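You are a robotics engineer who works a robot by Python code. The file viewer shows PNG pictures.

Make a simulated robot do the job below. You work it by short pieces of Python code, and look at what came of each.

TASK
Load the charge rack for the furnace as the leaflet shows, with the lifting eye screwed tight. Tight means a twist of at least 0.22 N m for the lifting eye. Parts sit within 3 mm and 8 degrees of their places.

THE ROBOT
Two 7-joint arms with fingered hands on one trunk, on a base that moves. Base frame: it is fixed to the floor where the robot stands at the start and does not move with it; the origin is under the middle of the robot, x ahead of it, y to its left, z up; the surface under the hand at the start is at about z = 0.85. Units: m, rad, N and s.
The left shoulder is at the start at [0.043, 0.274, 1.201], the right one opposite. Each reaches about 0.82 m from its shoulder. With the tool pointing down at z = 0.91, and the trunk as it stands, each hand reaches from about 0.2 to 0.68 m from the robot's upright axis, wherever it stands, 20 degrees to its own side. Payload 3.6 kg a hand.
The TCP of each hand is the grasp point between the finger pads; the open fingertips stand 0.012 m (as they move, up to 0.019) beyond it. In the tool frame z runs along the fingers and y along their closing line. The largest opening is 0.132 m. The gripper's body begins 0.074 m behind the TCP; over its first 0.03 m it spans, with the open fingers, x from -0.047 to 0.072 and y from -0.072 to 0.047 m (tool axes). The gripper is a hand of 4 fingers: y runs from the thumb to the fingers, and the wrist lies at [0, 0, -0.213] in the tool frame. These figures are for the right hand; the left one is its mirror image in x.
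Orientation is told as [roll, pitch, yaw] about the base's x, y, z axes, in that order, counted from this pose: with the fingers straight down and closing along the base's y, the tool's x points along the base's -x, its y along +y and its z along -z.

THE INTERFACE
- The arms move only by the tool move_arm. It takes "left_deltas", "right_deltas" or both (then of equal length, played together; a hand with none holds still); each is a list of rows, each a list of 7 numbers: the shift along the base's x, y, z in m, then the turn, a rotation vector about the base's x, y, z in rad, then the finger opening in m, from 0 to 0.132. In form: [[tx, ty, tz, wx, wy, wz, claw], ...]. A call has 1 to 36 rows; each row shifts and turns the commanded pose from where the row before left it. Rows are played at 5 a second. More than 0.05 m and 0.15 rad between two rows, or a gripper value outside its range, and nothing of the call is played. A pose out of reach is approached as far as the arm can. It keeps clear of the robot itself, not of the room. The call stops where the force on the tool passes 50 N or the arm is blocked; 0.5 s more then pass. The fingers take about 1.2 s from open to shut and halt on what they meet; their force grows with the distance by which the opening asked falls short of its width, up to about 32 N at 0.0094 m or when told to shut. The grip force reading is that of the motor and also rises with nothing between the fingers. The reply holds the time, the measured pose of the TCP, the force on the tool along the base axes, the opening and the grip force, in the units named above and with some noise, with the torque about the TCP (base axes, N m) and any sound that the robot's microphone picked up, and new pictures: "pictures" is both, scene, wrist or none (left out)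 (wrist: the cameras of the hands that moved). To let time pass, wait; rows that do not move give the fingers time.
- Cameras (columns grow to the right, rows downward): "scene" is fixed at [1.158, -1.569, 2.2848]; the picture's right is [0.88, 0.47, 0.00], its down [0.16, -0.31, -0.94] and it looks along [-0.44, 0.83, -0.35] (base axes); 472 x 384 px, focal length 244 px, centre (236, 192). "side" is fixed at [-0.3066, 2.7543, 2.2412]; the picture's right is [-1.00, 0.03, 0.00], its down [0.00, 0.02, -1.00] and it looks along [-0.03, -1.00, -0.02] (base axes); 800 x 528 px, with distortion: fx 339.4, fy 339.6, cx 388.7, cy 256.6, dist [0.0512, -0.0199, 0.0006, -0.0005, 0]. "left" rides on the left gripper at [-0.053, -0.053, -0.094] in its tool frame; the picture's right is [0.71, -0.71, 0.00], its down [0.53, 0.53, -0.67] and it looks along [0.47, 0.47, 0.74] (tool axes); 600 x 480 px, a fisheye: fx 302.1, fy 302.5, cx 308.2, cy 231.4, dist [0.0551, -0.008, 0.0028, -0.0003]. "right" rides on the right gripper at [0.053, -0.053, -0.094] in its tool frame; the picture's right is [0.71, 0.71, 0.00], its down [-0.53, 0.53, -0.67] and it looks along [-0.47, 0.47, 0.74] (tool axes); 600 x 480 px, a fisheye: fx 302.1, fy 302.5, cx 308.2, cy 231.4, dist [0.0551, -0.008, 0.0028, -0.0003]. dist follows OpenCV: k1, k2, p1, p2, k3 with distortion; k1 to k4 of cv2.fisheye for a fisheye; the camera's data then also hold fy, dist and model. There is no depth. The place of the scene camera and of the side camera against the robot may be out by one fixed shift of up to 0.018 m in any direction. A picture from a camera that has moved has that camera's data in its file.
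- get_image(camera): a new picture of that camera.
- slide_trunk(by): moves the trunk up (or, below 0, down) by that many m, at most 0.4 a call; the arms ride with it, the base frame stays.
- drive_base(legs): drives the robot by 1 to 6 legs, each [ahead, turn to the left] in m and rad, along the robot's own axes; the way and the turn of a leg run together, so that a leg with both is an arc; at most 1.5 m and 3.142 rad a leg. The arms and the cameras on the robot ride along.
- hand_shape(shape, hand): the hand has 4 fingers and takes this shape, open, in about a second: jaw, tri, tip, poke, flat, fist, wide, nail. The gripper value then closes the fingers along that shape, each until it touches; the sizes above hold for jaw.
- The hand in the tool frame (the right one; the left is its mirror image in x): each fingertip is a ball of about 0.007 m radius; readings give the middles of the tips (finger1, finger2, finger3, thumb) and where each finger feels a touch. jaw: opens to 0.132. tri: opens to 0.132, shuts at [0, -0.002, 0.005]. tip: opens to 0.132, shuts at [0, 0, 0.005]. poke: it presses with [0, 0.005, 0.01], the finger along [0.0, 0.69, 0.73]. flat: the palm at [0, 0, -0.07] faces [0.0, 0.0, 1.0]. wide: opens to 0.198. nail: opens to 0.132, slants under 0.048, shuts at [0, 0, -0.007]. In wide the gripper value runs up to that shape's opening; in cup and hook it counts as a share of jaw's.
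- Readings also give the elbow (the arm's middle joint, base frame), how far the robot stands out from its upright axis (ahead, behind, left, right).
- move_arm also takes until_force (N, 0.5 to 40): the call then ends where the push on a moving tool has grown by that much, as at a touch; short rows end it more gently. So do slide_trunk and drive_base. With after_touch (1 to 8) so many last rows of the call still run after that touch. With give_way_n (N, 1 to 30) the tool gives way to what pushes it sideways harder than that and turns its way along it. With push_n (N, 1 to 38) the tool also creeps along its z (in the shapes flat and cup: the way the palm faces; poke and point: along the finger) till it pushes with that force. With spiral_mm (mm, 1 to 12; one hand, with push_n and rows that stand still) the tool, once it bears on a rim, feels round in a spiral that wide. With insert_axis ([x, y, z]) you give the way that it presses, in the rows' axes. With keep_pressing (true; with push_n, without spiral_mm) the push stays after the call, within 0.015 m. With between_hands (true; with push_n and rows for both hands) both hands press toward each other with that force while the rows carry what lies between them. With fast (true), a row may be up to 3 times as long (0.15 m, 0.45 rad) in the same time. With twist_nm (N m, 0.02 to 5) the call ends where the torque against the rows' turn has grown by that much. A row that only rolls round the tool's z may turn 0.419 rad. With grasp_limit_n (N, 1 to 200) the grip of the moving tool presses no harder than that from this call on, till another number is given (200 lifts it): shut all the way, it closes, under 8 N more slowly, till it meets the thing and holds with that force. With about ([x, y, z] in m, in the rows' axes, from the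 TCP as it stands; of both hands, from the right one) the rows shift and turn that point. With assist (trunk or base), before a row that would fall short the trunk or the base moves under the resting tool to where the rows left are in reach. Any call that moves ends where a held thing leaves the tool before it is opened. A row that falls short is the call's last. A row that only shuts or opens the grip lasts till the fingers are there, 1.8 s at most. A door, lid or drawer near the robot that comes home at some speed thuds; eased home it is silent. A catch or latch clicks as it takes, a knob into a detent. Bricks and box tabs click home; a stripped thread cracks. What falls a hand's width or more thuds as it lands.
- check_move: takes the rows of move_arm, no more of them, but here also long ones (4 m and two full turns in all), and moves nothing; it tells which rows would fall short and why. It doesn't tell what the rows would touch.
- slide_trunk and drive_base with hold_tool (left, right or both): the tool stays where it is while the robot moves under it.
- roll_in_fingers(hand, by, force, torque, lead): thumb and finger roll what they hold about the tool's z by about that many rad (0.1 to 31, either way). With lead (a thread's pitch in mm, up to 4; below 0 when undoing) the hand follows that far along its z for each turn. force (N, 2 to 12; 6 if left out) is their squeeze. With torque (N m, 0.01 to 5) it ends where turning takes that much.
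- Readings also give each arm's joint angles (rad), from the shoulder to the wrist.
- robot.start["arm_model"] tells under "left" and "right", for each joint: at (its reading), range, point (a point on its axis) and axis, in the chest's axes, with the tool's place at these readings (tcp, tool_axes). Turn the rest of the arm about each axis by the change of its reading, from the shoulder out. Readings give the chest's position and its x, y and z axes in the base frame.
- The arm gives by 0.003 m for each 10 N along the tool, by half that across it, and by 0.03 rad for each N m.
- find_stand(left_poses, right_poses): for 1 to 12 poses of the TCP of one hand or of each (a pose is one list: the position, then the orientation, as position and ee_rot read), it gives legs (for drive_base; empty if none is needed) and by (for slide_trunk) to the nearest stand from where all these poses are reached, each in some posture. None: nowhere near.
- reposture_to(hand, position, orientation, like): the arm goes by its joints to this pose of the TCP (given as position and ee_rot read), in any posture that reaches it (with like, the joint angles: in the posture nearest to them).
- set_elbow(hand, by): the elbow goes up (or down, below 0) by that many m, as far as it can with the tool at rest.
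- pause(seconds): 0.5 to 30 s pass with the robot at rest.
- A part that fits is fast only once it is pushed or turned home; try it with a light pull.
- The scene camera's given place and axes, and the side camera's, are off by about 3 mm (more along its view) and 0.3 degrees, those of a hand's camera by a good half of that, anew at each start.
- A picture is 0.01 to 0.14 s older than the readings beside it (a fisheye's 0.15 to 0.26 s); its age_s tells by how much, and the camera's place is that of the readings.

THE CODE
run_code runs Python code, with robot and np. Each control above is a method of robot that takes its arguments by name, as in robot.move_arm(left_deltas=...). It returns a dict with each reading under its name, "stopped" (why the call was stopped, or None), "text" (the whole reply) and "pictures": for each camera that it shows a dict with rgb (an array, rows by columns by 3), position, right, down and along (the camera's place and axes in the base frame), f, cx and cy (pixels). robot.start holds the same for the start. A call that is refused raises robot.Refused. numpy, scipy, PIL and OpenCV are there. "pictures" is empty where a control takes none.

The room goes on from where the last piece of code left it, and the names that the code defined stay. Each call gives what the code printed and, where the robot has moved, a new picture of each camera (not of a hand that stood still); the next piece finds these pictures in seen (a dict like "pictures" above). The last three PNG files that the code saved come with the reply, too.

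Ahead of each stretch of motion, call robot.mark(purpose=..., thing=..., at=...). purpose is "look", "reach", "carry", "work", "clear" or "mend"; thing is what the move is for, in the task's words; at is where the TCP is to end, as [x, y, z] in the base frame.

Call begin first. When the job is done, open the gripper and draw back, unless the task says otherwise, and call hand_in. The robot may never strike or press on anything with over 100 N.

Request:
begin()

```text
The code runs in /workdir/runs/start0.
clock: 0.0
left_position: [0.4194, -0.0011, 1.1867]
left_ee_rot: [-0.001, 0.0, 0.0]
left_wrist_force: [-0.7, -0.2, -0.2]
left_torque: [-0.02, -0.02, -0.03]
left_finger_gap: 0.1318
left_grasp_force: 0.1
left_shape: jaw
left_fingertips: [[-0.0727, -0.0005, 0.0048], [-0.0008, 0.0739, 0.0046], [0.0732, -0.0009, 0.0064], [-0.0002, -0.0734, 0.0047]]
left_joint angles: [2.033, 0.51, -1.286, 1.342, -1.112, 1.721, -0.258]
left_elbow: [0.3199, 0.2681, 1.3477]
right_position: [0.3342, -0.3477, 1.2269]
right_ee_rot: [0.001, 0.001, 0.002]
right_wrist_force: [-0.3, 0.0, 0.0]
right_torque: [-0.01, -0.01, -0.03]
right_finger_gap: 0.1321
right_grasp_force: 0.1
right_shape: jaw
right_fingertips: [[0.0719, 0.0001, 0.005], [-0.0006, 0.0719, 0.005], [-0.0716, 0.0003, 0.0049], [0.0001, -0.0726, 0.0049]]
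right_joint angles: [1.658, 1.538, -0.885, 1.943, -1.0, 2.011, 2.532]
right_elbow: [0.1683, -0.5417, 1.307]
trunk travel left (down, up): [-0.45, 0.226]
robot x, y, heading: [0.0006, 0.0011, 0.0]
stands out: [0.5, 0.25, 0.348, 0.609]
chest position: [0.0057, -0.0002, 1.1719]
chest axes: [[0.9998, 0.0, -0.0217], [0.0, 1.0, 0.0], [0.0217, 0.0, 0.9998]]
at 0 s; pictures: scene, right, left, side
```

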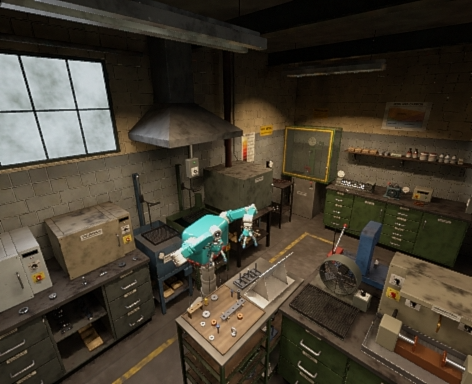

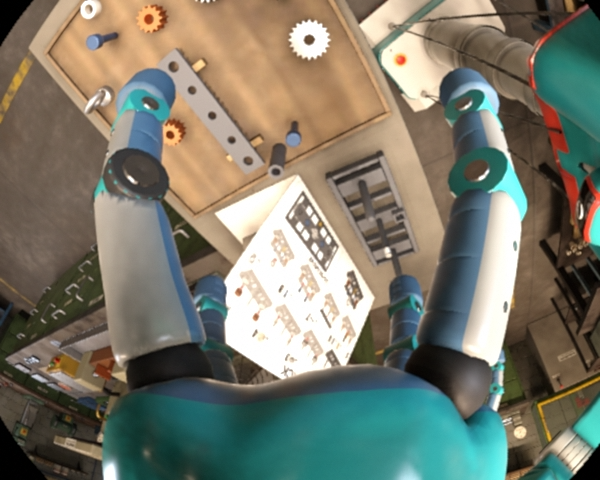

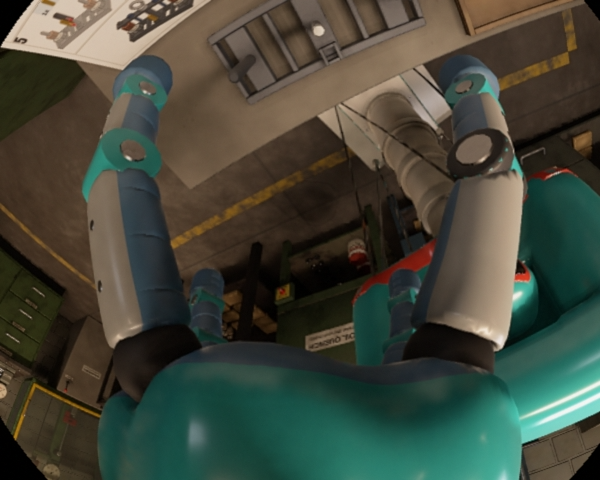

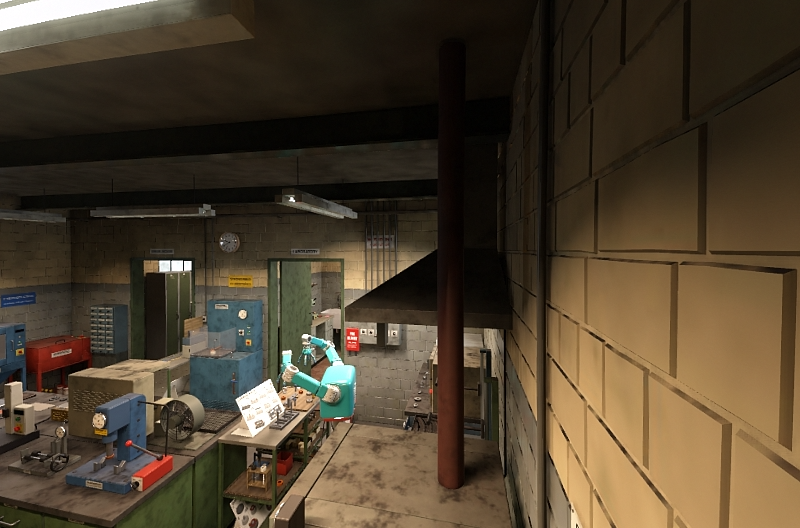

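```python
import numpy as np, cv2, json, os
from PIL import Image
print(robot.start.keys())
for k,v in robot.start.items():
    if k not in('pictures','text'): print(k,v)
P=robot.start['pictures']
for k,v in P.items():
    print(k,{a:(b if a!='rgb' else b.shape) for a,b in v.items()})
def crop(im,box,s,name):
    x0,y0,x1,y1=box
    a=Image.fromarray(np.asarray(im)[y0:y1,x0:x1].astype(np.uint8)).resize((int((x1-x0)*s),int((y1-y0)*s)),Image.BICUBIC)
    a.save(name)
crop(P['right']['rgb'],(200,150,440,390),5,'a.png')
crop(P['right']['rgb'],(20,0,400,230),3.5,'b.png')
crop(P['scene']['rgb'],(160,230,320,384),7,'c.png')
print(os.getcwd(),os.listdir('.'))
```

```text
dict_keys(['stopped', 'text', 'clock', 'left_position', 'left_ee_rot', 'left_wrist_force', 'left_torque', 'left_finger_gap', 'left_grasp_force', 'left_shape', 'left_fingertips', 'left_joint angles', 'left_elbow', 'right_position', 'right_ee_rot', 'right_wrist_force', 'right_torque', 'right_finger_gap', 'right_grasp_force', 'right_shape', 'right_fingertips', 'right_joint angles', 'right_elbow', 'trunk travel left (down, up)', 'robot x, y, heading', 'stands out', 'chest position', 'chest axes', 'pictures', 'arm_model'])
stopped None
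clock 0.0
left_position [0.4194, -0.0011, 1.1867]
left_ee_rot [-0.001, 0.0, 0.0]
left_wrist_force [-0.7, -0.2, -0.2]
left_torque [-0.02, -0.02, -0.03]
left_finger_gap 0.1318
left_grasp_force 0.1
left_shape jaw
left_fingertips [[-0.0727, -0.0005, 0.0048], [-0.0008, 0.0739, 0.0046], [0.0732, -0.0009, 0.0064], [-0.0002, -0.0734, 0.0047]]
left_joint angles [2.033, 0.51, -1.286, 1.342, -1.112, 1.721, -0.258]
left_elbow [0.3199, 0.2681, 1.3477]
right_position [0.3342, -0.3477, 1.2269]
right_ee_rot [0.001, 0.001, 0.002]
right_wrist_force [-0.3, 0.0, 0.0]
right_torque [-0.01, -0.01, -0.03]
right_finger_gap 0.1321
right_grasp_force 0.1
right_shape jaw
right_fingertips [[0.0719, 0.0001, 0.005], [-0.0006, 0.0719, 0.005], [-0.0716, 0.0003, 0.0049], [0.0001, -0.0726, 0.0049]]
right_joint angles [1.658, 1.538, -0.885, 1.943, -1.0, 2.011, 2.532]
right_elbow [0.1683, -0.5417, 1.307]
trunk travel left (down, up) [-0.45, 0.226]
robot x, y, heading [0.0006, 0.0011, 0.0]
stands out [0.5, 0.25, 0.348, 0.609]
chest position [0.0057, -0.0002, 1.1719]
chest axes [[0.9998, 0.0, -0.0217], [0.0, 1.0, 0.0], [0.0217, 0.0, 0.9998]]
arm_model {'left': {'at': [2.03401, 0.50894, -1.28596, 1.34286, -1.11212, 1.72037, -0.25796], 'range': [[-1.15192, 2.96706], [-0.40143, 2.56563], [-2.56563, 2.56563], [0.03491, 2.51327], [-2.86234, 2.86234], [-2.00713, 2.00713], [-3.00197, 3.00197]], 'point': [[0.019, 0.2146, 0.0015], [0.037, 0.2741, 0.0293], [0.1188, 0.2805, 0.0742], [0.3114, 0.2665, 0.1803], [0.3588, 0.1869, 0.2079], [0.4076, -0.0003, 0.2382], [0.4088, -0.0003, 0.1833]], 'axis': [[0.0002, -0.9554, -0.2955], [-0.4475, -0.2643, 0.8543], [-0.8748, -0.069, -0.4796], [0.4817, -0.0167, -0.8762], [-0.2487, 0.9561, -0.155], [0.9667, 0.2549, 0.0213], [-0.0221, 0.0004, 0.9998]], 'slides': [False, False, False, False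, False, False, False], 'tcp': [0.4123, -0.0004, 0.0254], 'tool_axes': [[-0.9998, 0.0001, -0.0221], [0.0001, 1.0, -0.0004], [0.0221, -0.0004, -0.9998]]}, 'right': {'at': [1.65806, 1.53781, -0.88453, 1.94273, -1.00025, 2.01132, 2.53195], 'range': [[-1.15192, 2.96706], [-0.40143, 2.56563], [-2.56563, 2.56563], [0.03491, 2.51327], [-2.86234, 2.86234], [-2.00713, 2.00713], [-3.00197, 3.00197]], 'point': [[0.019, -0.2145, 0.0015], [0.039, -0.2761, 0.0224], [0.0695, -0.3598, 0.0511], [0.1601, -0.5421, 0.1353], [0.223, -0.4933, 0.1903], [0.3225, -0.3481, 0.276], [0.3237, -0.3481, 0.221]], 'axis': [[-0.0002, -0.9553, 0.2956], [0.0879, -0.2944, -0.9516], [0.3254, -0.8944, 0.3068], [-0.6646, 0.0145, 0.7471], [0.5084, 0.7415, 0.4378], [-0.8198, 0.5724, -0.0175], [0.0217, 0.0005, -0.9998]], 'slides': [False, False, False, False, False, False, False], 'tcp': [0.3271, -0.348, 0.0632], 'tool_axes': [[-0.9998, -0.0003, -0.0217], [-0.0003, 1.0, 0.0005], [0.0217, 0.0005, -0.9998]]}}
scene {'position': array([ 1.158 , -1.569 ,  2.2848]), 'right': array([0.8836, 0.4682, 0.    ]), 'down': array([ 0.1638, -0.3092, -0.9368]), 'along': array([-0.4386,  0.8278, -0.3499]), 'f': 244.5, 'cx': 236.0, 'cy': 192.0, 'age_s': 0.037, 'rgb': (384, 472, 3)}
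right {'position': array([ 0.2811, -0.4014,  1.3217]), 'right': array([-0.7077,  0.7065,  0.0013]), 'down': array([0.5261, 0.5257, 0.6685]), 'along': array([ 0.4717,  0.4738, -0.7437]), 'f': 302.1, 'cx': 308.2, 'cy': 231.4, 'fy': 302.5, 'dist': array([ 0.0551, -0.008 ,  0.0028, -0.0003]), 'model': 'fisheye', 'age_s': 0.233, 'rgb': (480, 600, 3)}
left {'position': array([ 0.4737, -0.0531,  1.2813]), 'right': array([-7.090e-01, -7.052e-01,  4.000e-04]), 'down': array([-0.5237,  0.527 ,  0.6693]), 'along': array([-0.4723,  0.4744, -0.743 ]), 'f': 302.1, 'cx': 308.2, 'cy': 231.4, 'fy': 302.5, 'dist': array([ 0.0551, -0.008 ,  0.0028, -0.0003]), 'model': 'fisheye', 'age_s': 0.171, 'rgb': (480, 600, 3)}
side {'position': array([-0.3066,  2.7543,  2.2412]), 'right': array([-0.9996,  0.0293,  0.    ]), 'down': array([ 5.000e-04,  1.670e-02, -9.999e-01]), 'along': array([-0.0293, -0.9994, -0.0167]), 'f': 339.4, 'cx': 388.7, 'cy': 256.6, 'fy': 339.6, 'dist': array([ 0.0512, -0.0199,  0.0006, -0.0005,  0.    ]), 'model': 'radial', 'age_s': 0.039, 'rgb': (528, 800, 3)}
/workdir/runs/start0 ['now.json', '.link', '.new', 'a.png', '.mark', 'c.png', '.shown', 'printed.txt', 'pics', 'b.png']
at 0 s; pictures: a.png, b.png, c.png
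```

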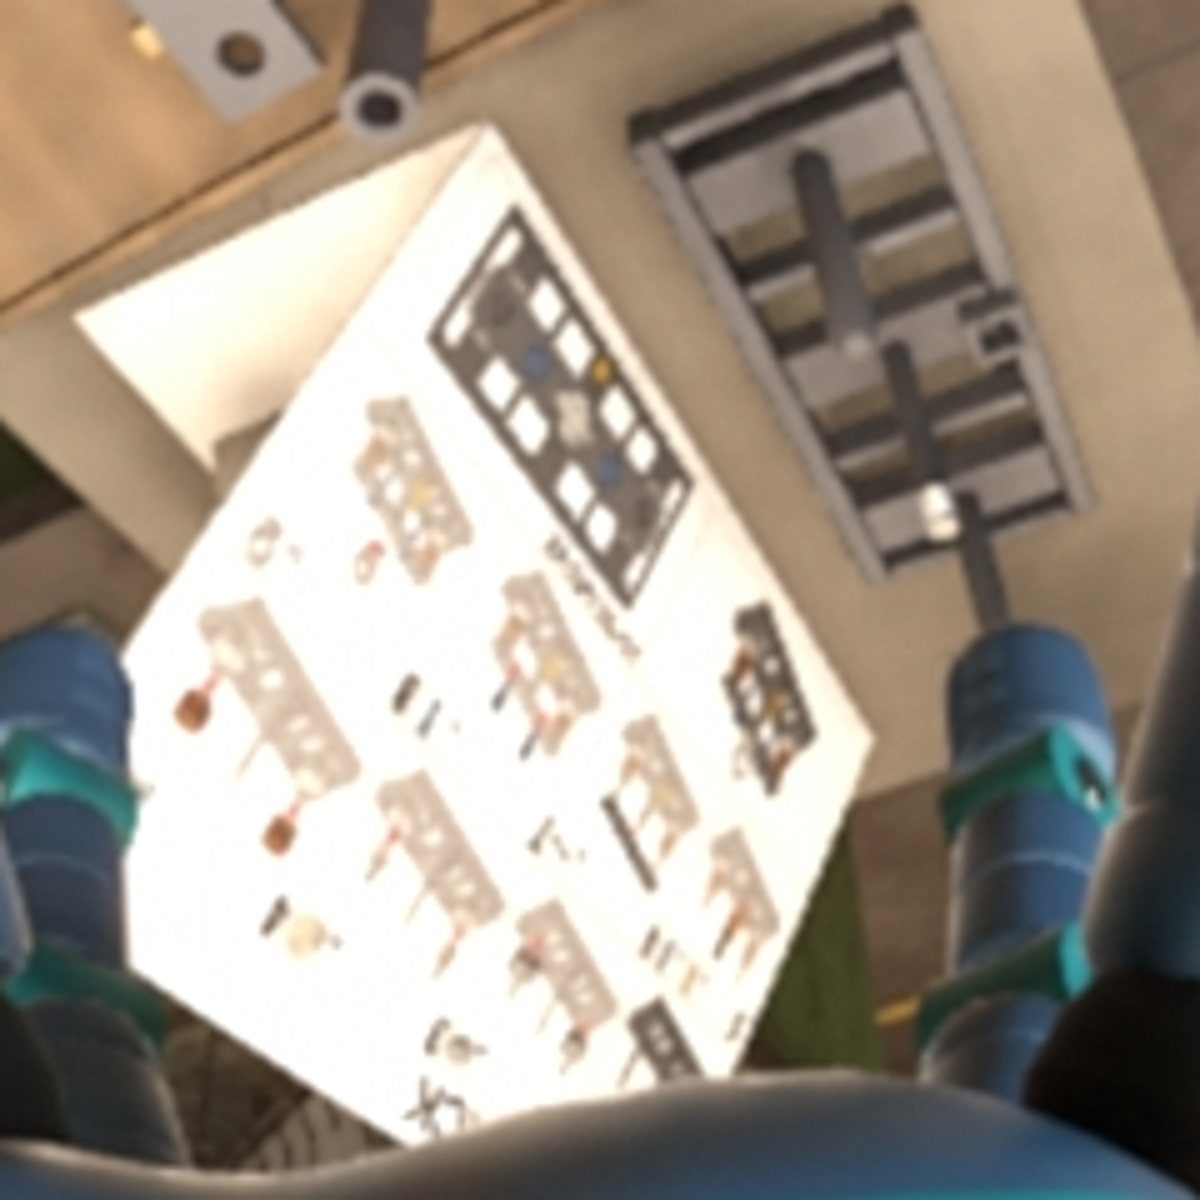

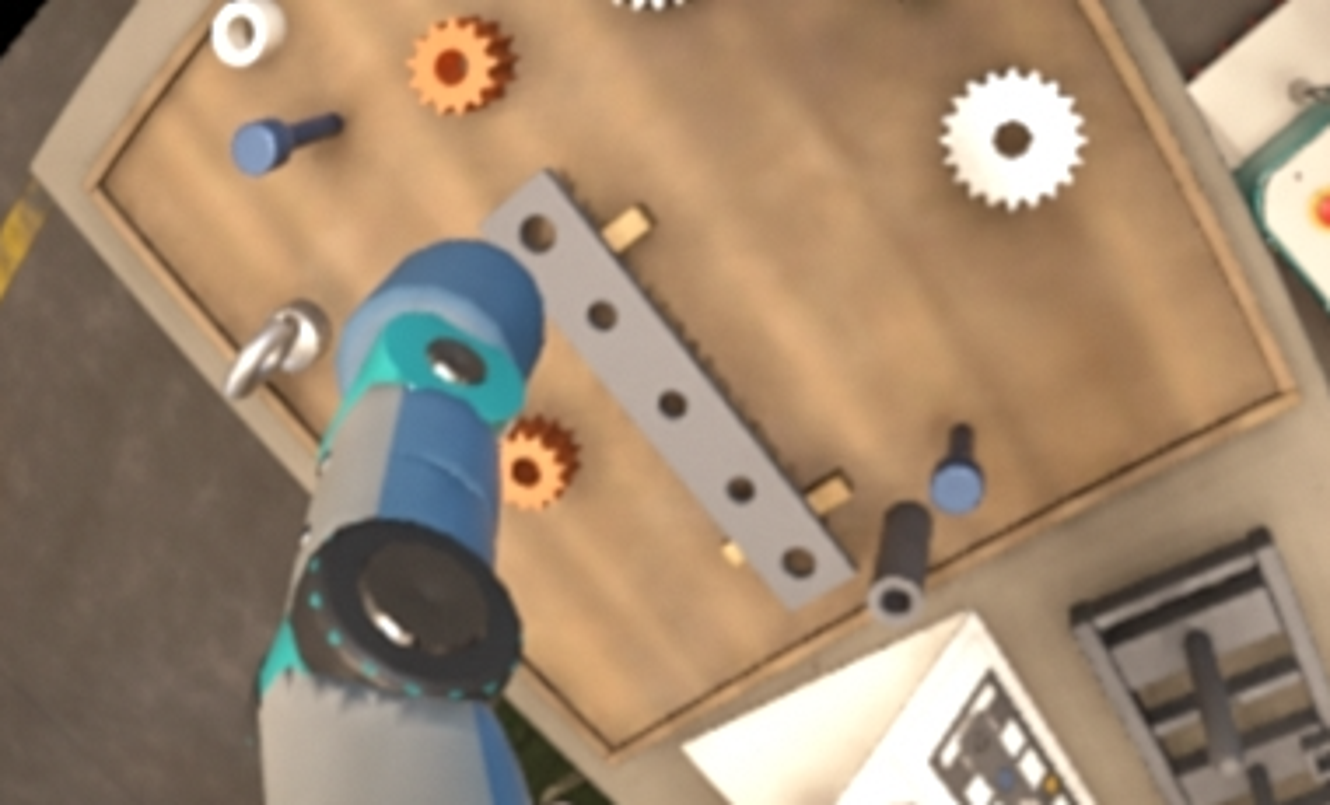

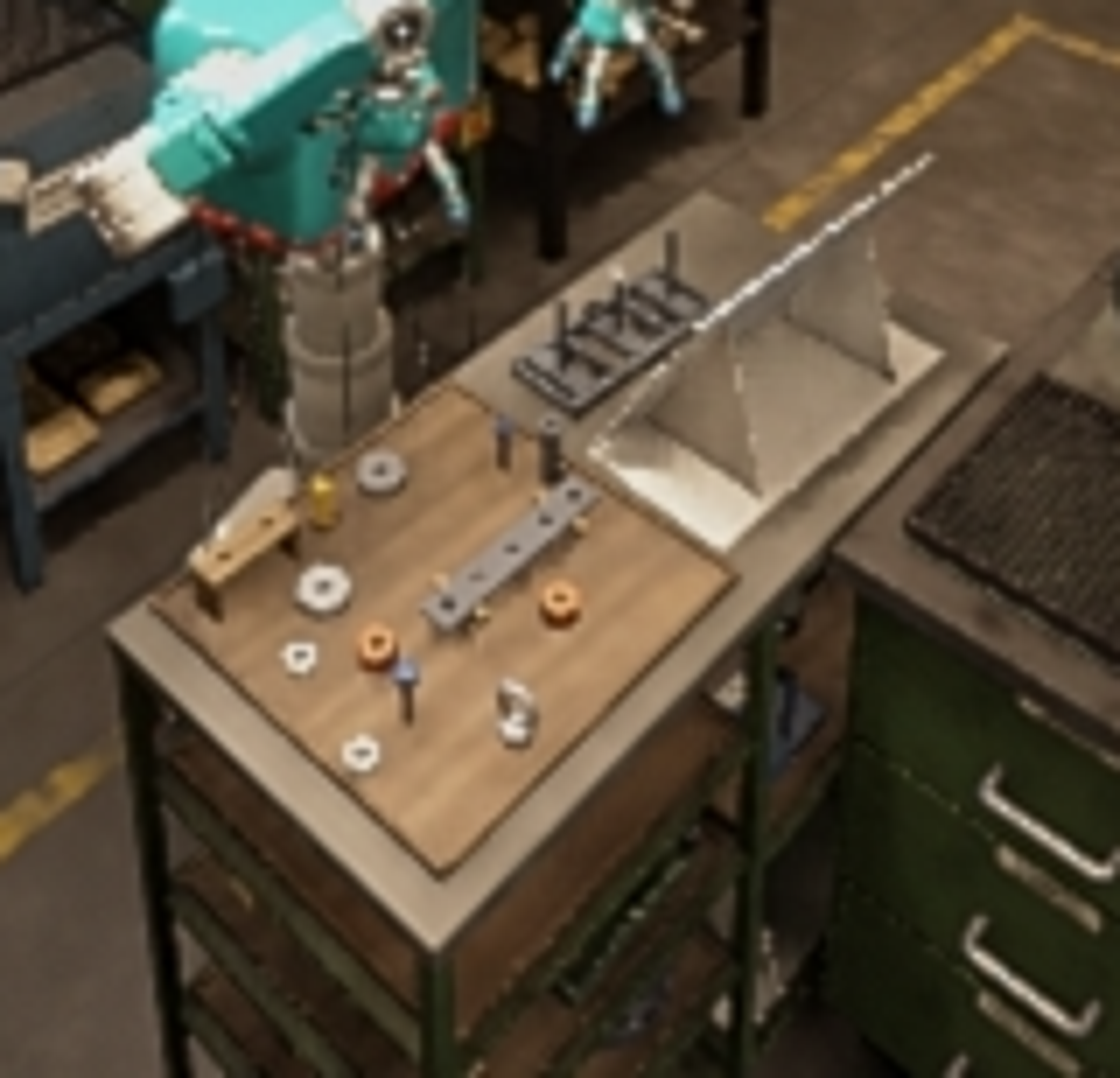

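```python
from scipy.spatial.transform import Rotation as Rot
from scipy.optimize import least_squares
def camR(c): return np.array([c['right'],c['down'],c['along']],float)
def proj(c,X):
    X=np.asarray(X,float); p=(X-np.asarray(c['position']))@camR(c).T
    fx=c['f']; fy=c.get('fy',fx); m=c.get('model')
    if m=='fisheye':
        r=np.hypot(p[...,0],p[...,1]); th=np.arctan2(r,p[...,2]); k=c['dist']
        td=th*(1+k[0]*th**2+k[1]*th**4+k[2]*th**6+k[3]*th**8); s=td/np.maximum(r,1e-12)
        x=p[...,0]*s;y=p[...,1]*s
    else:
        x=p[...,0]/p[...,2];y=p[...,1]/p[...,2]
        if m=='radial':
            k1,k2,p1,p2,k3=c['dist']; r2=x*x+y*y; f=1+k1*r2+k2*r2**2+k3*r2**3
            x,y=x*f+2*p1*x*y+p2*(r2+2*x*x), y*f+p1*(r2+2*y*y)+2*p2*x*y
    return np.stack([fx*x+c['cx'],fy*y+c['cy']],-1)
def ray(c,uv):
    uv=np.asarray(uv,float); fx=c['f']; fy=c.get('fy',fx); m=c.get('model')
    x=(uv[...,0]-c['cx'])/fx; y=(uv[...,1]-c['cy'])/fy
    if m=='fisheye':
        td=np.hypot(x,y); th=td.copy(); k=c['dist']
        for _ in range(20):
            th=td/(1+k[0]*th**2+k[1]*th**4+k[2]*th**6+k[3]*th**8)
        s=np.sin(th)/np.maximum(td,1e-12); d=np.stack([x*s,y*s,np.cos(th)],-1)
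    else:
        if m=='radial':
            k1,k2,p1,p2,k3=c['dist']; x0,y0=x,y
            for _ in range(20):
                r2=x*x+y*y; f=1+k1*r2+k2*r2**2+k3*r2**3
                x,y=(x0-2*p1*x*y-p2*(r2+2*x*x))/f,(y0-p1*(r2+2*y*y)-2*p2*x*y)/f
        d=np.stack([x,y,np.ones_like(x)],-1); d=d/np.linalg.norm(d,axis=-1,keepdims=True)
    return d@camR(c)
def onz(c,uv,z):
    d=ray(c,uv); o=np.asarray(c['position']); t=(z-o[2])/d[...,2]
    return o+d*t[...,None]
def tri(obs):
    A=np.zeros((3,3));b=np.zeros(3)
    for c,uv in obs:
        d=ray(c,uv);M=np.eye(3)-np.outer(d,d);A+=M;b+=M@np.asarray(c['position'])
    X=np.linalg.solve(A,b)
    return X,[np.round(proj(c,X)-np.array(uv),1) for c,uv in obs]
def avg(cam,n=6):
    L=[robot.get_image(camera=cam) for _ in range(n)]
    L=[l['pictures'][cam] if 'pictures' in l else l for l in L]
    c=dict(L[-1]); c['rgb']=np.mean([l['rgb'].astype(float) for l in L],0)
    for k in('position','right','down','along'): c[k]=np.mean([l[k] for l in L],0)
    return c
def plane_view(c,o,ex,ey,w,h,res,name=None,gamma=1):
    o,ex,ey=map(np.array,(o,ex,ey))
    U,V=np.meshgrid(np.arange(int(w/res))*res,np.arange(int(h/res))*res)
    X=o+U[...,None]*ex+V[...,None]*ey
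    uv=proj(c,X).astype(np.float32)
    im=cv2.remap(c['rgb'].astype(np.float32),uv[...,0],uv[...,1],cv2.INTER_CUBIC)
    im=(255*(np.clip(im,0,255)/255)**gamma).astype(np.uint8)
    if name: Image.fromarray(im).save(name)
    return im
def top(c,x0,x1,y0,y1,z,res=0.0005,name=None,grid=0.05,gamma=1):
    # up=+x, right=-y
    im=plane_view(c,[x1,y1,z],[0,-1,0],[-1,0,0],y1-y0,x1-x0,res,gamma=gamma).copy()
    if grid:
        for x in np.arange(np.ceil(x0/grid)*grid,x1,grid):
            v=int(round((x1-x)/res)); cv2.putText(im,'%.2f'%x,(2,v),0,0.45,(0,255,0),1)
            for y in np.arange(np.ceil(y0/grid)*grid,y1,grid):
                u=int(round((y1-y)/res)); cv2.drawMarker(im,(u,v),(0,255,0),0,7,1)
        for y in np.arange(np.ceil(y0/grid)*grid,y1,grid):
            cv2.putText(im,'%.2f'%y,(int((y1-y)/res)-15,12),0,0.45,(0,255,0),1)
    if name: Image.fromarray(im).save(name)
    return im
r=robot.get_image(camera='right'); print(r.keys())
R0=avg('right');L0=avg('left');S0=avg('scene',12);D0=avg('side')
top(R0,0.15,0.75,-0.7,0.3,0.85,0.0007,'a.png')
top(L0,0.15,0.75,-0.4,0.4,0.85,0.0007,'b.png')
top(S0,0.15,0.75,-0.8,0.3,0.85,0.0008,'c.png')
```

```text
dict_keys(['stopped', 'text', 'taken', 'pictures'])
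at 0 s; pictures: a.png, b.png, c.png
```

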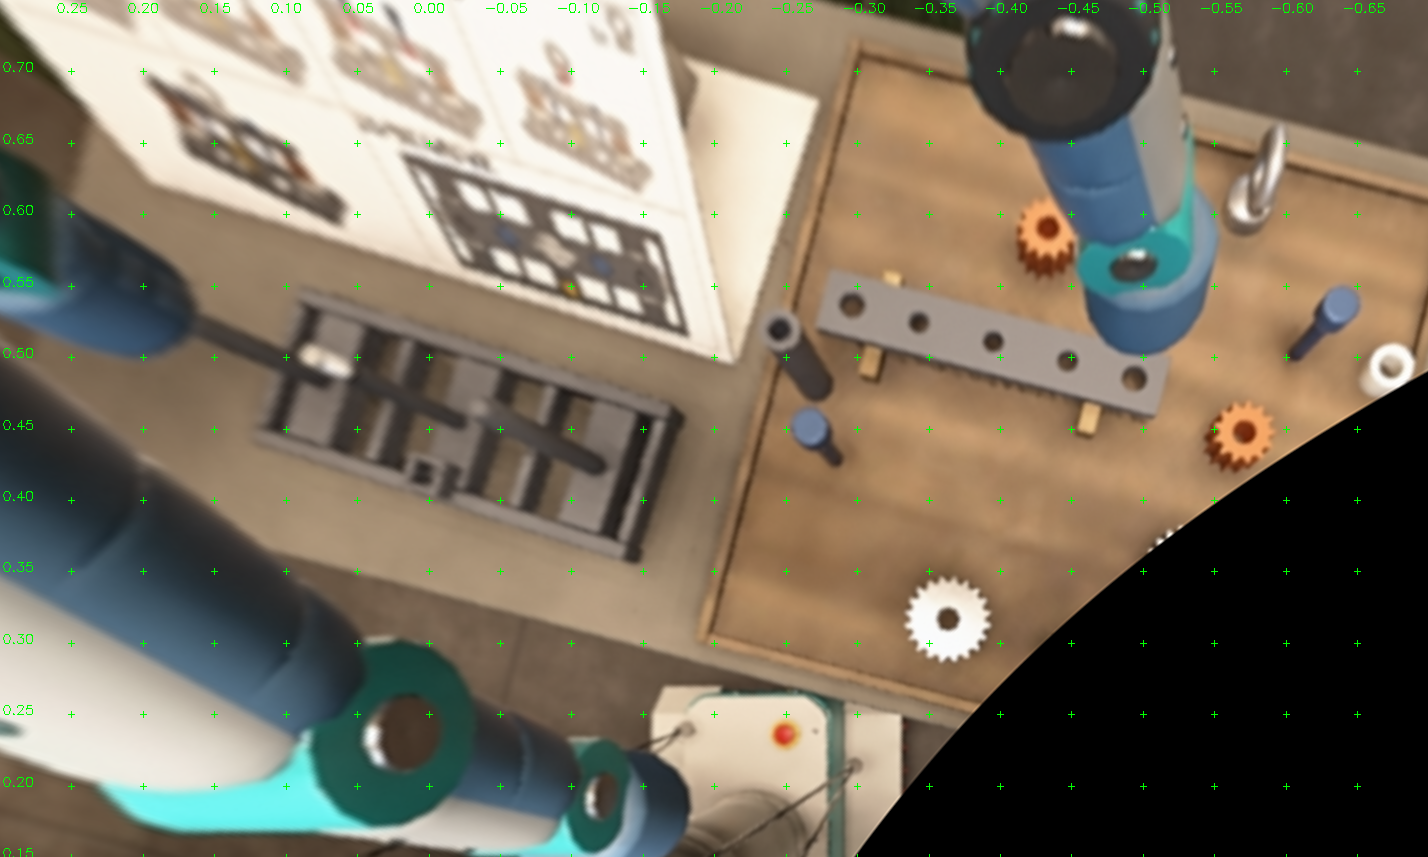

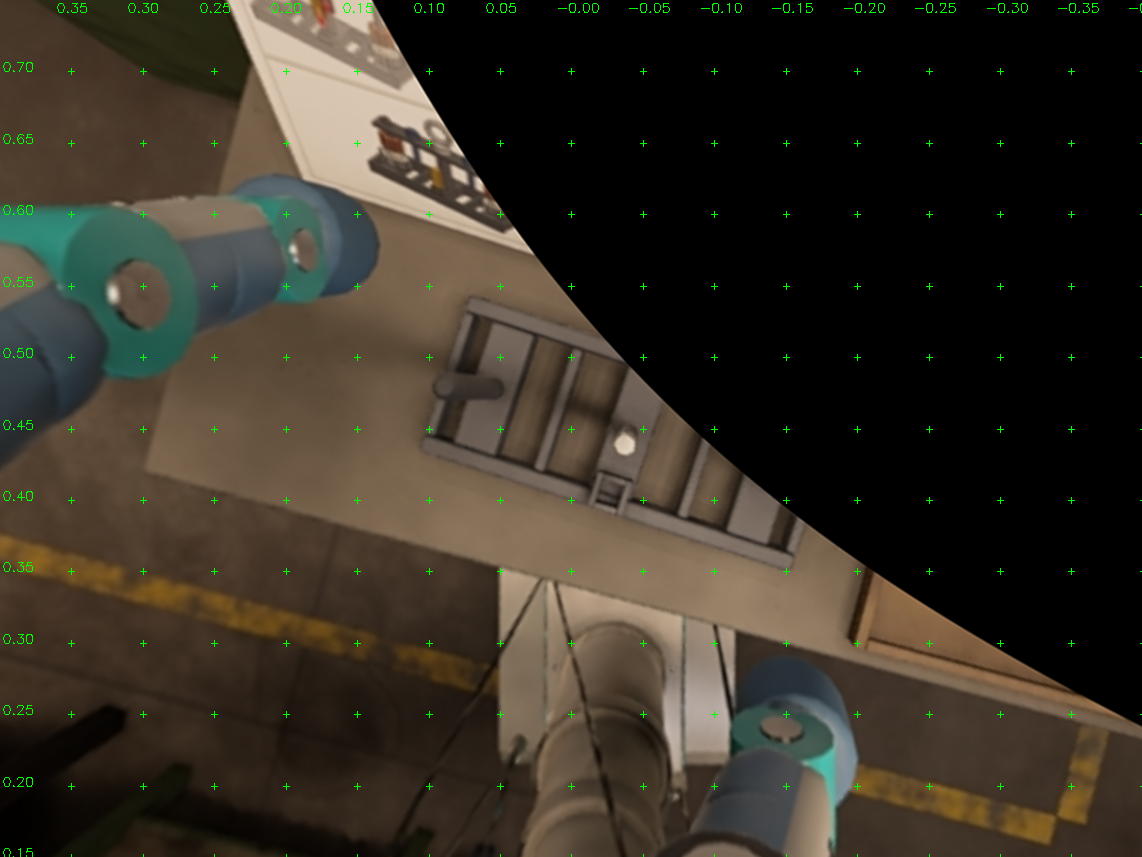

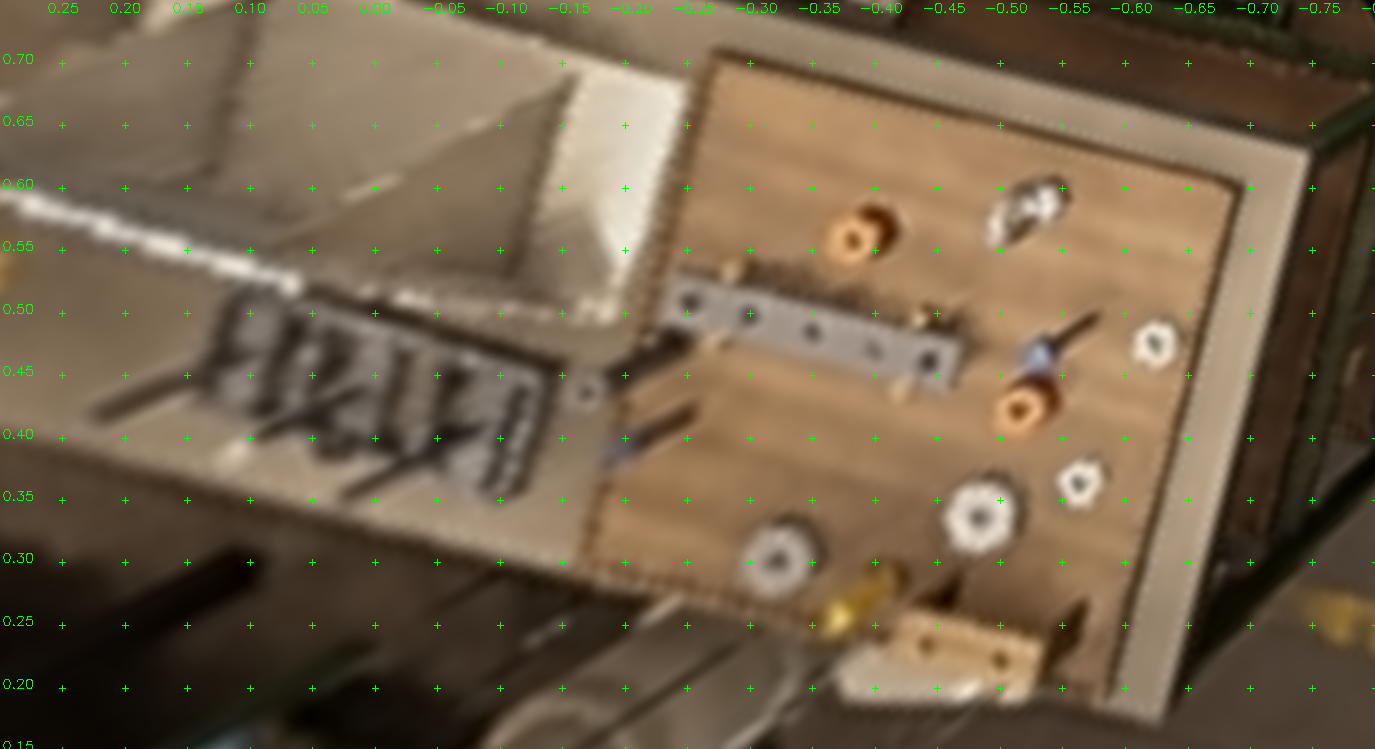

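```python
crop(R0['rgb'],(200,150,440,390),5,'a.png')
crop(D0['rgb'],(215,365,325,455),10,'b.png')
A=np.array([0.497,-0.215,0.85]);B=np.array([0.622,0.195,0.85])
ex=(A-B)/np.linalg.norm(A-B); n=np.array([-ex[1],ex[0],0]); 
print(ex,n)
for tilt in (50,55,60,65,70):
    up=n*np.cos(np.radians(tilt))+np.array([0,0,1])*np.sin(np.radians(tilt))
    print(tilt,proj(R0,A+0.3*up),proj(S0,A+0.3*up),proj(S0,B+0.3*up))
up=n*np.cos(np.radians(60))+np.array([0,0,1])*np.sin(np.radians(60))
plane_view(R0,B+0.33*up-0.02*ex,ex,-up,0.47,0.35,0.00035,'c.png',gamma=2);
```

```text
[-0.29162576 -0.9565325   0.        ] [ 0.9565325  -0.29162576  0.        ]
50 [182.67583054 308.34973914] [262.75090998 285.14411041] [296.08951377 258.75762167]
55 [189.3664362 314.2861033] [260.52359414 281.83927962] [294.04349515 256.03121136]
60 [197.71819385 319.43959707] [258.16596574 278.69214635] [291.85864718 253.45455016]
65 [207.87637012 323.61306534] [255.70402745 275.73188675] [289.55827286 251.05062663]
70 [219.97060374 326.57893535] [253.16424763 272.98437866] [287.16638709 248.83973061]
at 0 s; pictures: a.png, b.png, c.png
```

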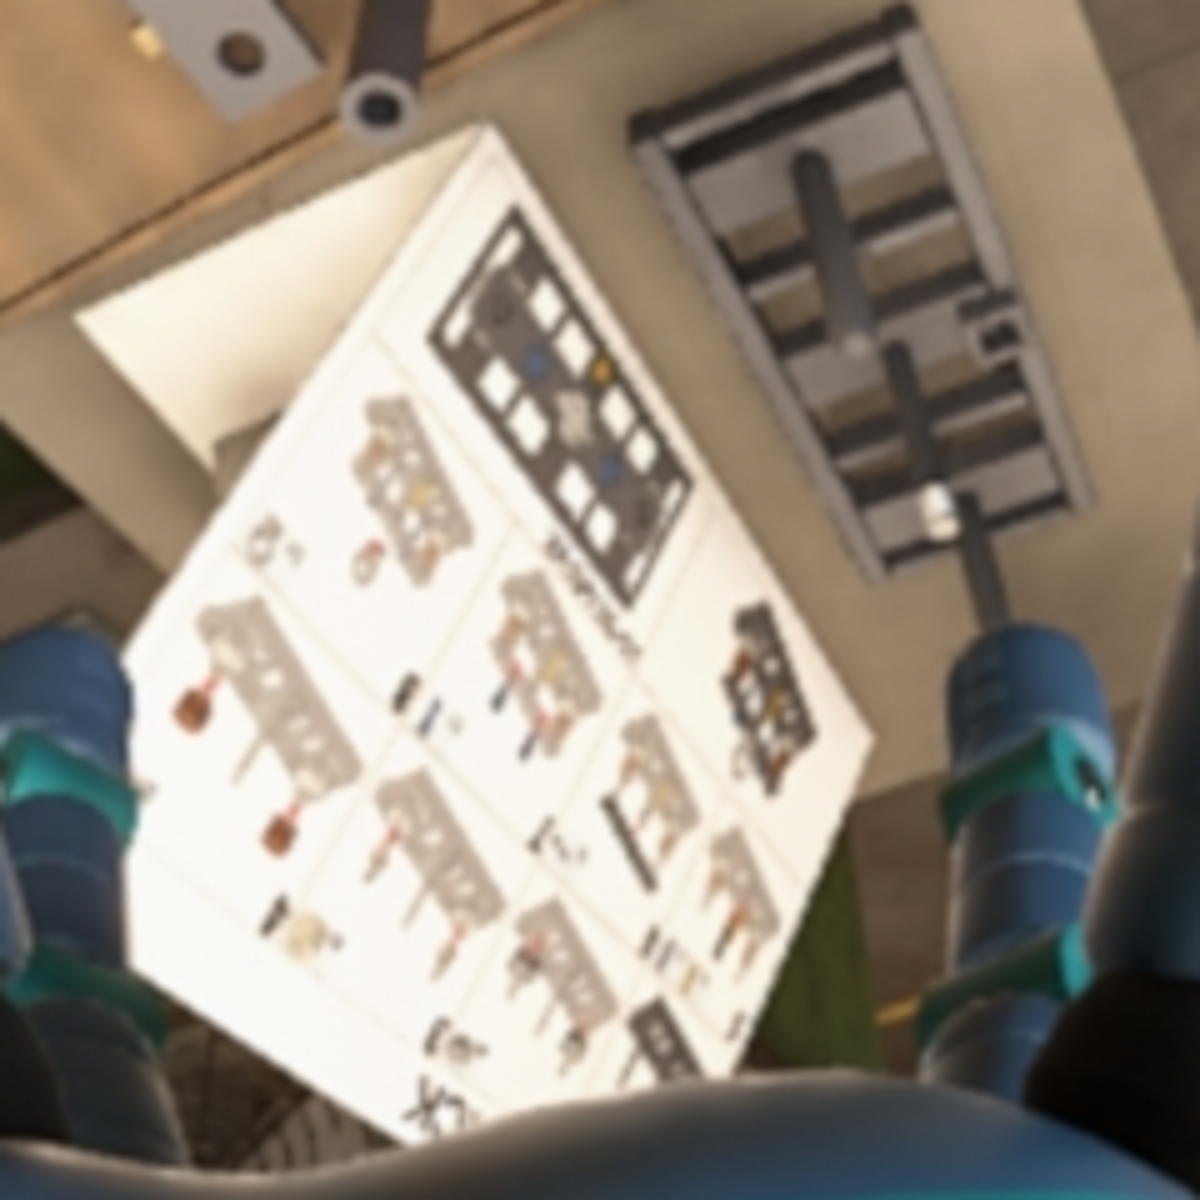

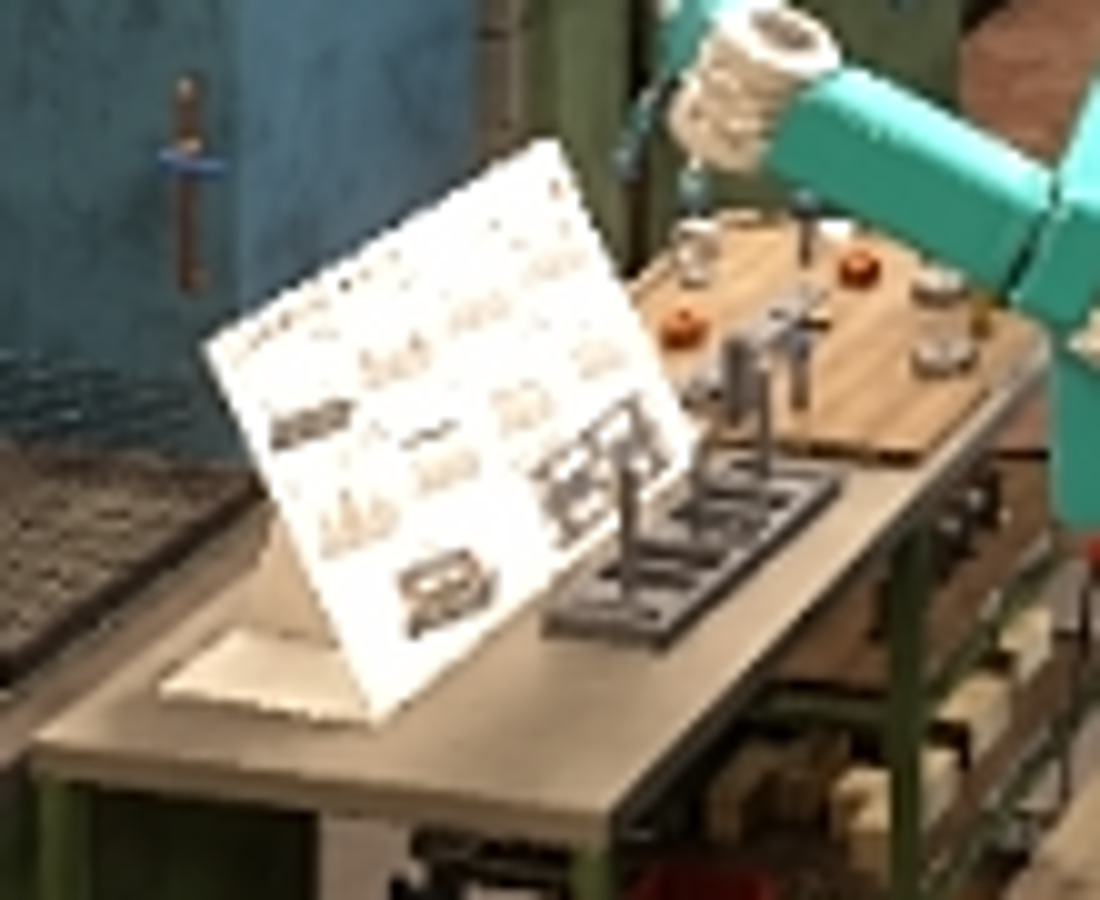

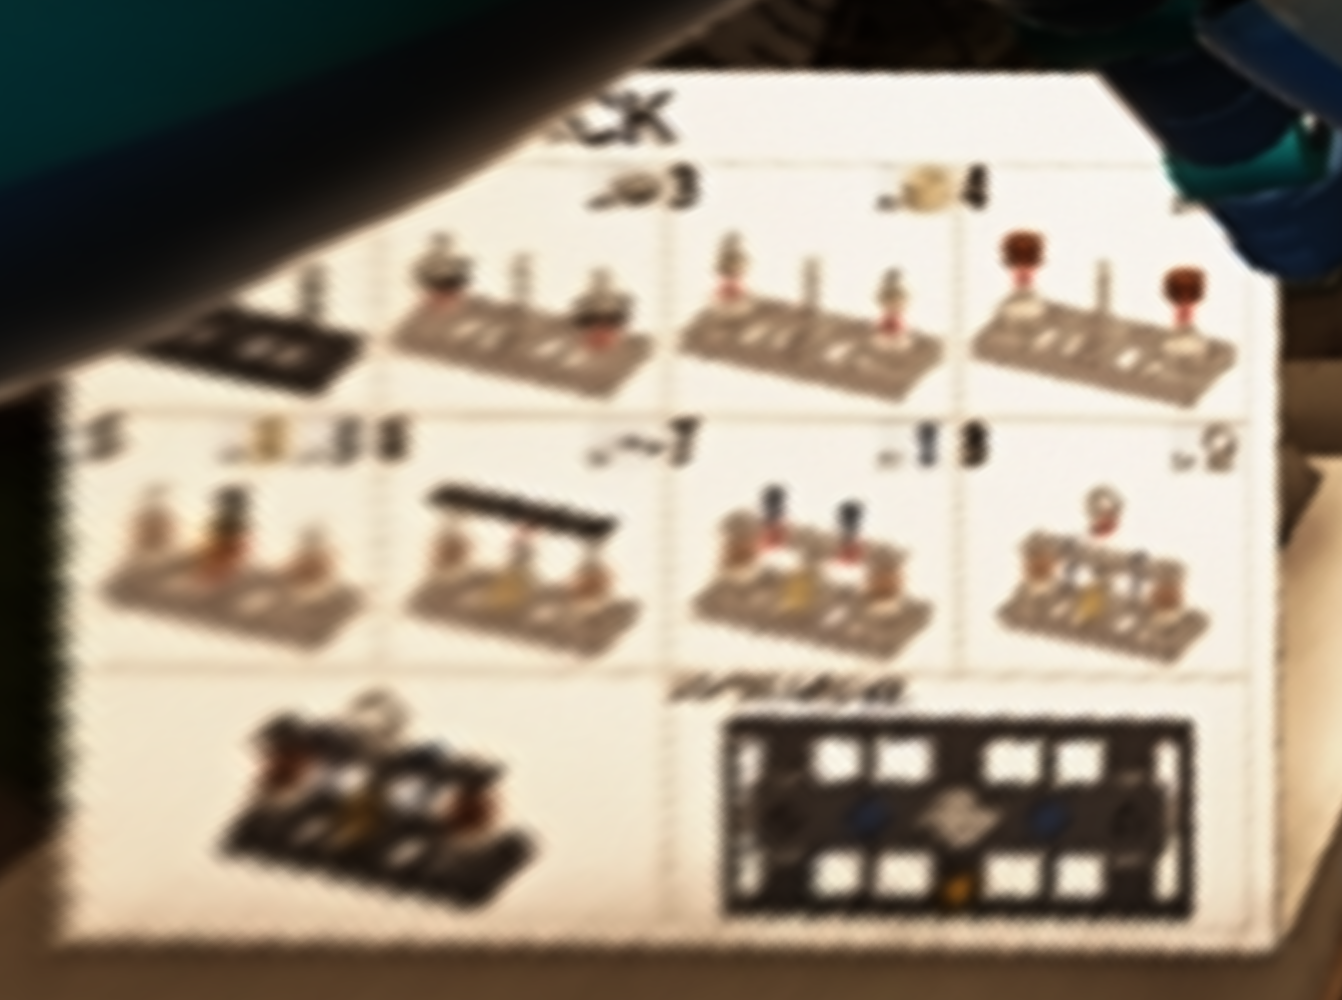

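```python
R_DOWN=np.diag([-1.,1,-1])
def Rtool(rpy): return Rot.from_euler('xyz',rpy).as_matrix()@R_DOWN
state={'last':robot.start}
cmd={h:[np.array(robot.start[h+'_position']),Rot.from_euler('xyz',[0,0,0]),0.132] for h in('left','right')}
def smooth(n):
    t=np.linspace(0,1,n+1); 
    a=0.25
    v=np.minimum(1,np.minimum((t[:-1]+t[1:])/2/a,(1-(t[:-1]+t[1:])/2)/a)+0.15)
    s=np.concatenate([[0],np.cumsum(v)]); return s/s[-1]
def rows_line(dp,dyaw,g,n):
    s=np.diff(smooth(n))
    return [[*(np.array(dp)*k),0,0,dyaw*k,g] for k in s]
tgt=np.array([0.50,0.085,1.10])
for yaw in (180,190,200):
    rows=rows_line(tgt-cmd['left'][0],np.radians(yaw),0.132,32)
    print(yaw,np.abs(np.array(rows)).max(0))
    print(robot.check_move(left_deltas=rows)['text'])
def camat(hand,pos,Rm):
    c=dict(L0 if hand=='left' else R0); s=-1 if hand=='left' else 1
    P0=robot.start; R00=Rtool(P0[hand+'_ee_rot']); p0=np.array(P0[hand+'_position'])
    T=Rm@R00.T
    c['position']=np.array(pos)+T@(c['position']-p0)
    for k in('right','down','along'): c[k]=T@c[k]
    return c
c=camat('left',tgt,Rtool([0,0,np.radians(190)]))
im=L0['rgb'].astype(np.uint8).copy()
for i in np.linspace(0,1,5):
    for j in (0,0.095,0.185,0.275,0.305):
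        u=proj(c,A+(B-A)*i+up*j); cv2.circle(im,tuple(int(a) for a in u),3,(255,0,0),-1)
Image.fromarray(im).save('a.png')
```

```text
180 [0.0030734  0.00328313 0.00330601 0.         0.         0.11979381
 0.132     ]
every row is in reach
left fingertips at the last pose, as now bent (base frame): [[0.426, 0.086, 1.097], [0.499, 0.013, 1.097], [0.572, 0.086, 1.097], [0.499, 0.159, 1.097]]
190 [0.0030734  0.00328313 0.00330601 0.         0.         0.12644902
 0.132     ]
every row is in reach
left fingertips at the last pose, as now bent (base frame): [[0.427, 0.073, 1.097], [0.512, 0.014, 1.097], [0.571, 0.098, 1.097], [0.487, 0.158, 1.097]]
200 [0.0030734  0.00328313 0.00330601 0.         0.         0.13310423
 0.132     ]
every row is in reach
left fingertips at the last pose, as now bent (base frame): [[0.431, 0.061, 1.097], [0.524, 0.017, 1.097], [0.568, 0.111, 1.097], [0.474, 0.154, 1.097]]
at 0 s; pictures: scene, side, a.png
```

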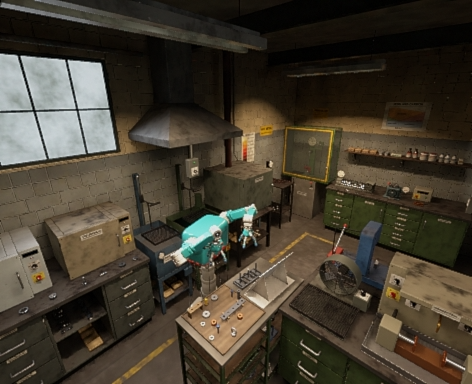

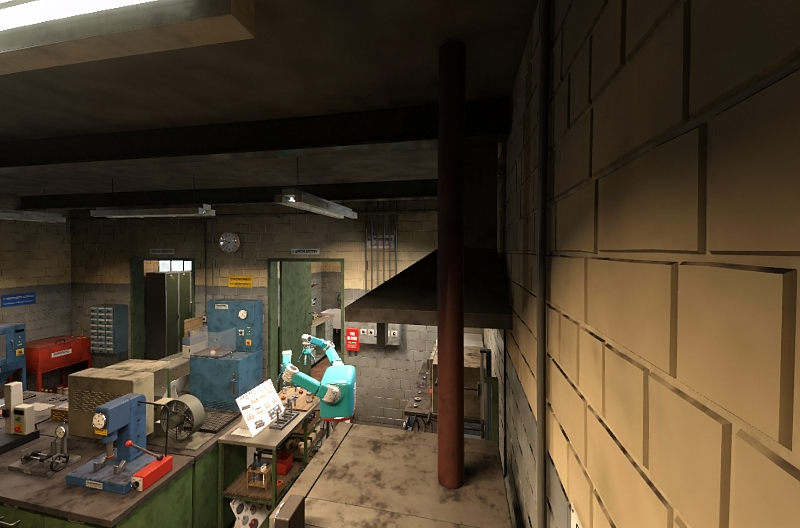

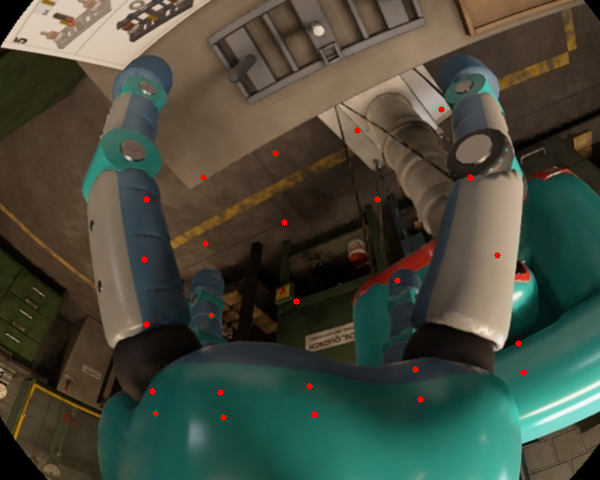

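```python
def Rlook(hand,az,tilt):
    yaw=np.radians(az-(135 if hand=='left' else 45))
    a=np.radians(az); ax=np.array([np.sin(a),-np.cos(a),0])
    return Rot.from_rotvec(ax*np.radians(tilt))*Rot.from_euler('z',yaw), yaw
def preview(hand,pos,Rr,pts,name,base=None):
    c=camat(hand,pos,Rr.as_matrix()@R_DOWN)
    im=(L0 if hand=='left' else R0)['rgb'].astype(np.uint8).copy()//2
    for p in pts:
        u=proj(c,p); cv2.circle(im,tuple(int(a) for a in u),3,(255,0,0),-1)
    print(c['position'])
    if name: Image.fromarray(im).save(name)
    return im
LP=[A+(B-A)*i+up*j for i in np.linspace(0,1,5) for j in (0,0.095,0.185,0.275,0.305)]+[[0.48,0.05,0.86],[0.48,0.05,0.95],[0.43,-0.125,0.86],[0.43,-0.125,0.95]]
ims=[]
for pos,az,tl in (([0.50,0.09,1.10],325,25),([0.48,0.11,1.10],320,22),([0.50,0.07,1.09],330,28),([0.42,0.22,1.05],300,22)):
    ims.append(preview('left',pos,Rlook('left',az,tl)[0],LP,None))
Image.fromarray(np.vstack([np.hstack(ims[:2]),np.hstack(ims[2:])])).save('a.png')
```

```text
[0.41052133 0.15074988 1.15389499]
[0.39843079 0.17640894 1.15948081]
[0.40325272 0.12405635 1.13816145]
[0.36606322 0.31030231 1.10948081]
at 0 s; pictures: a.png
```

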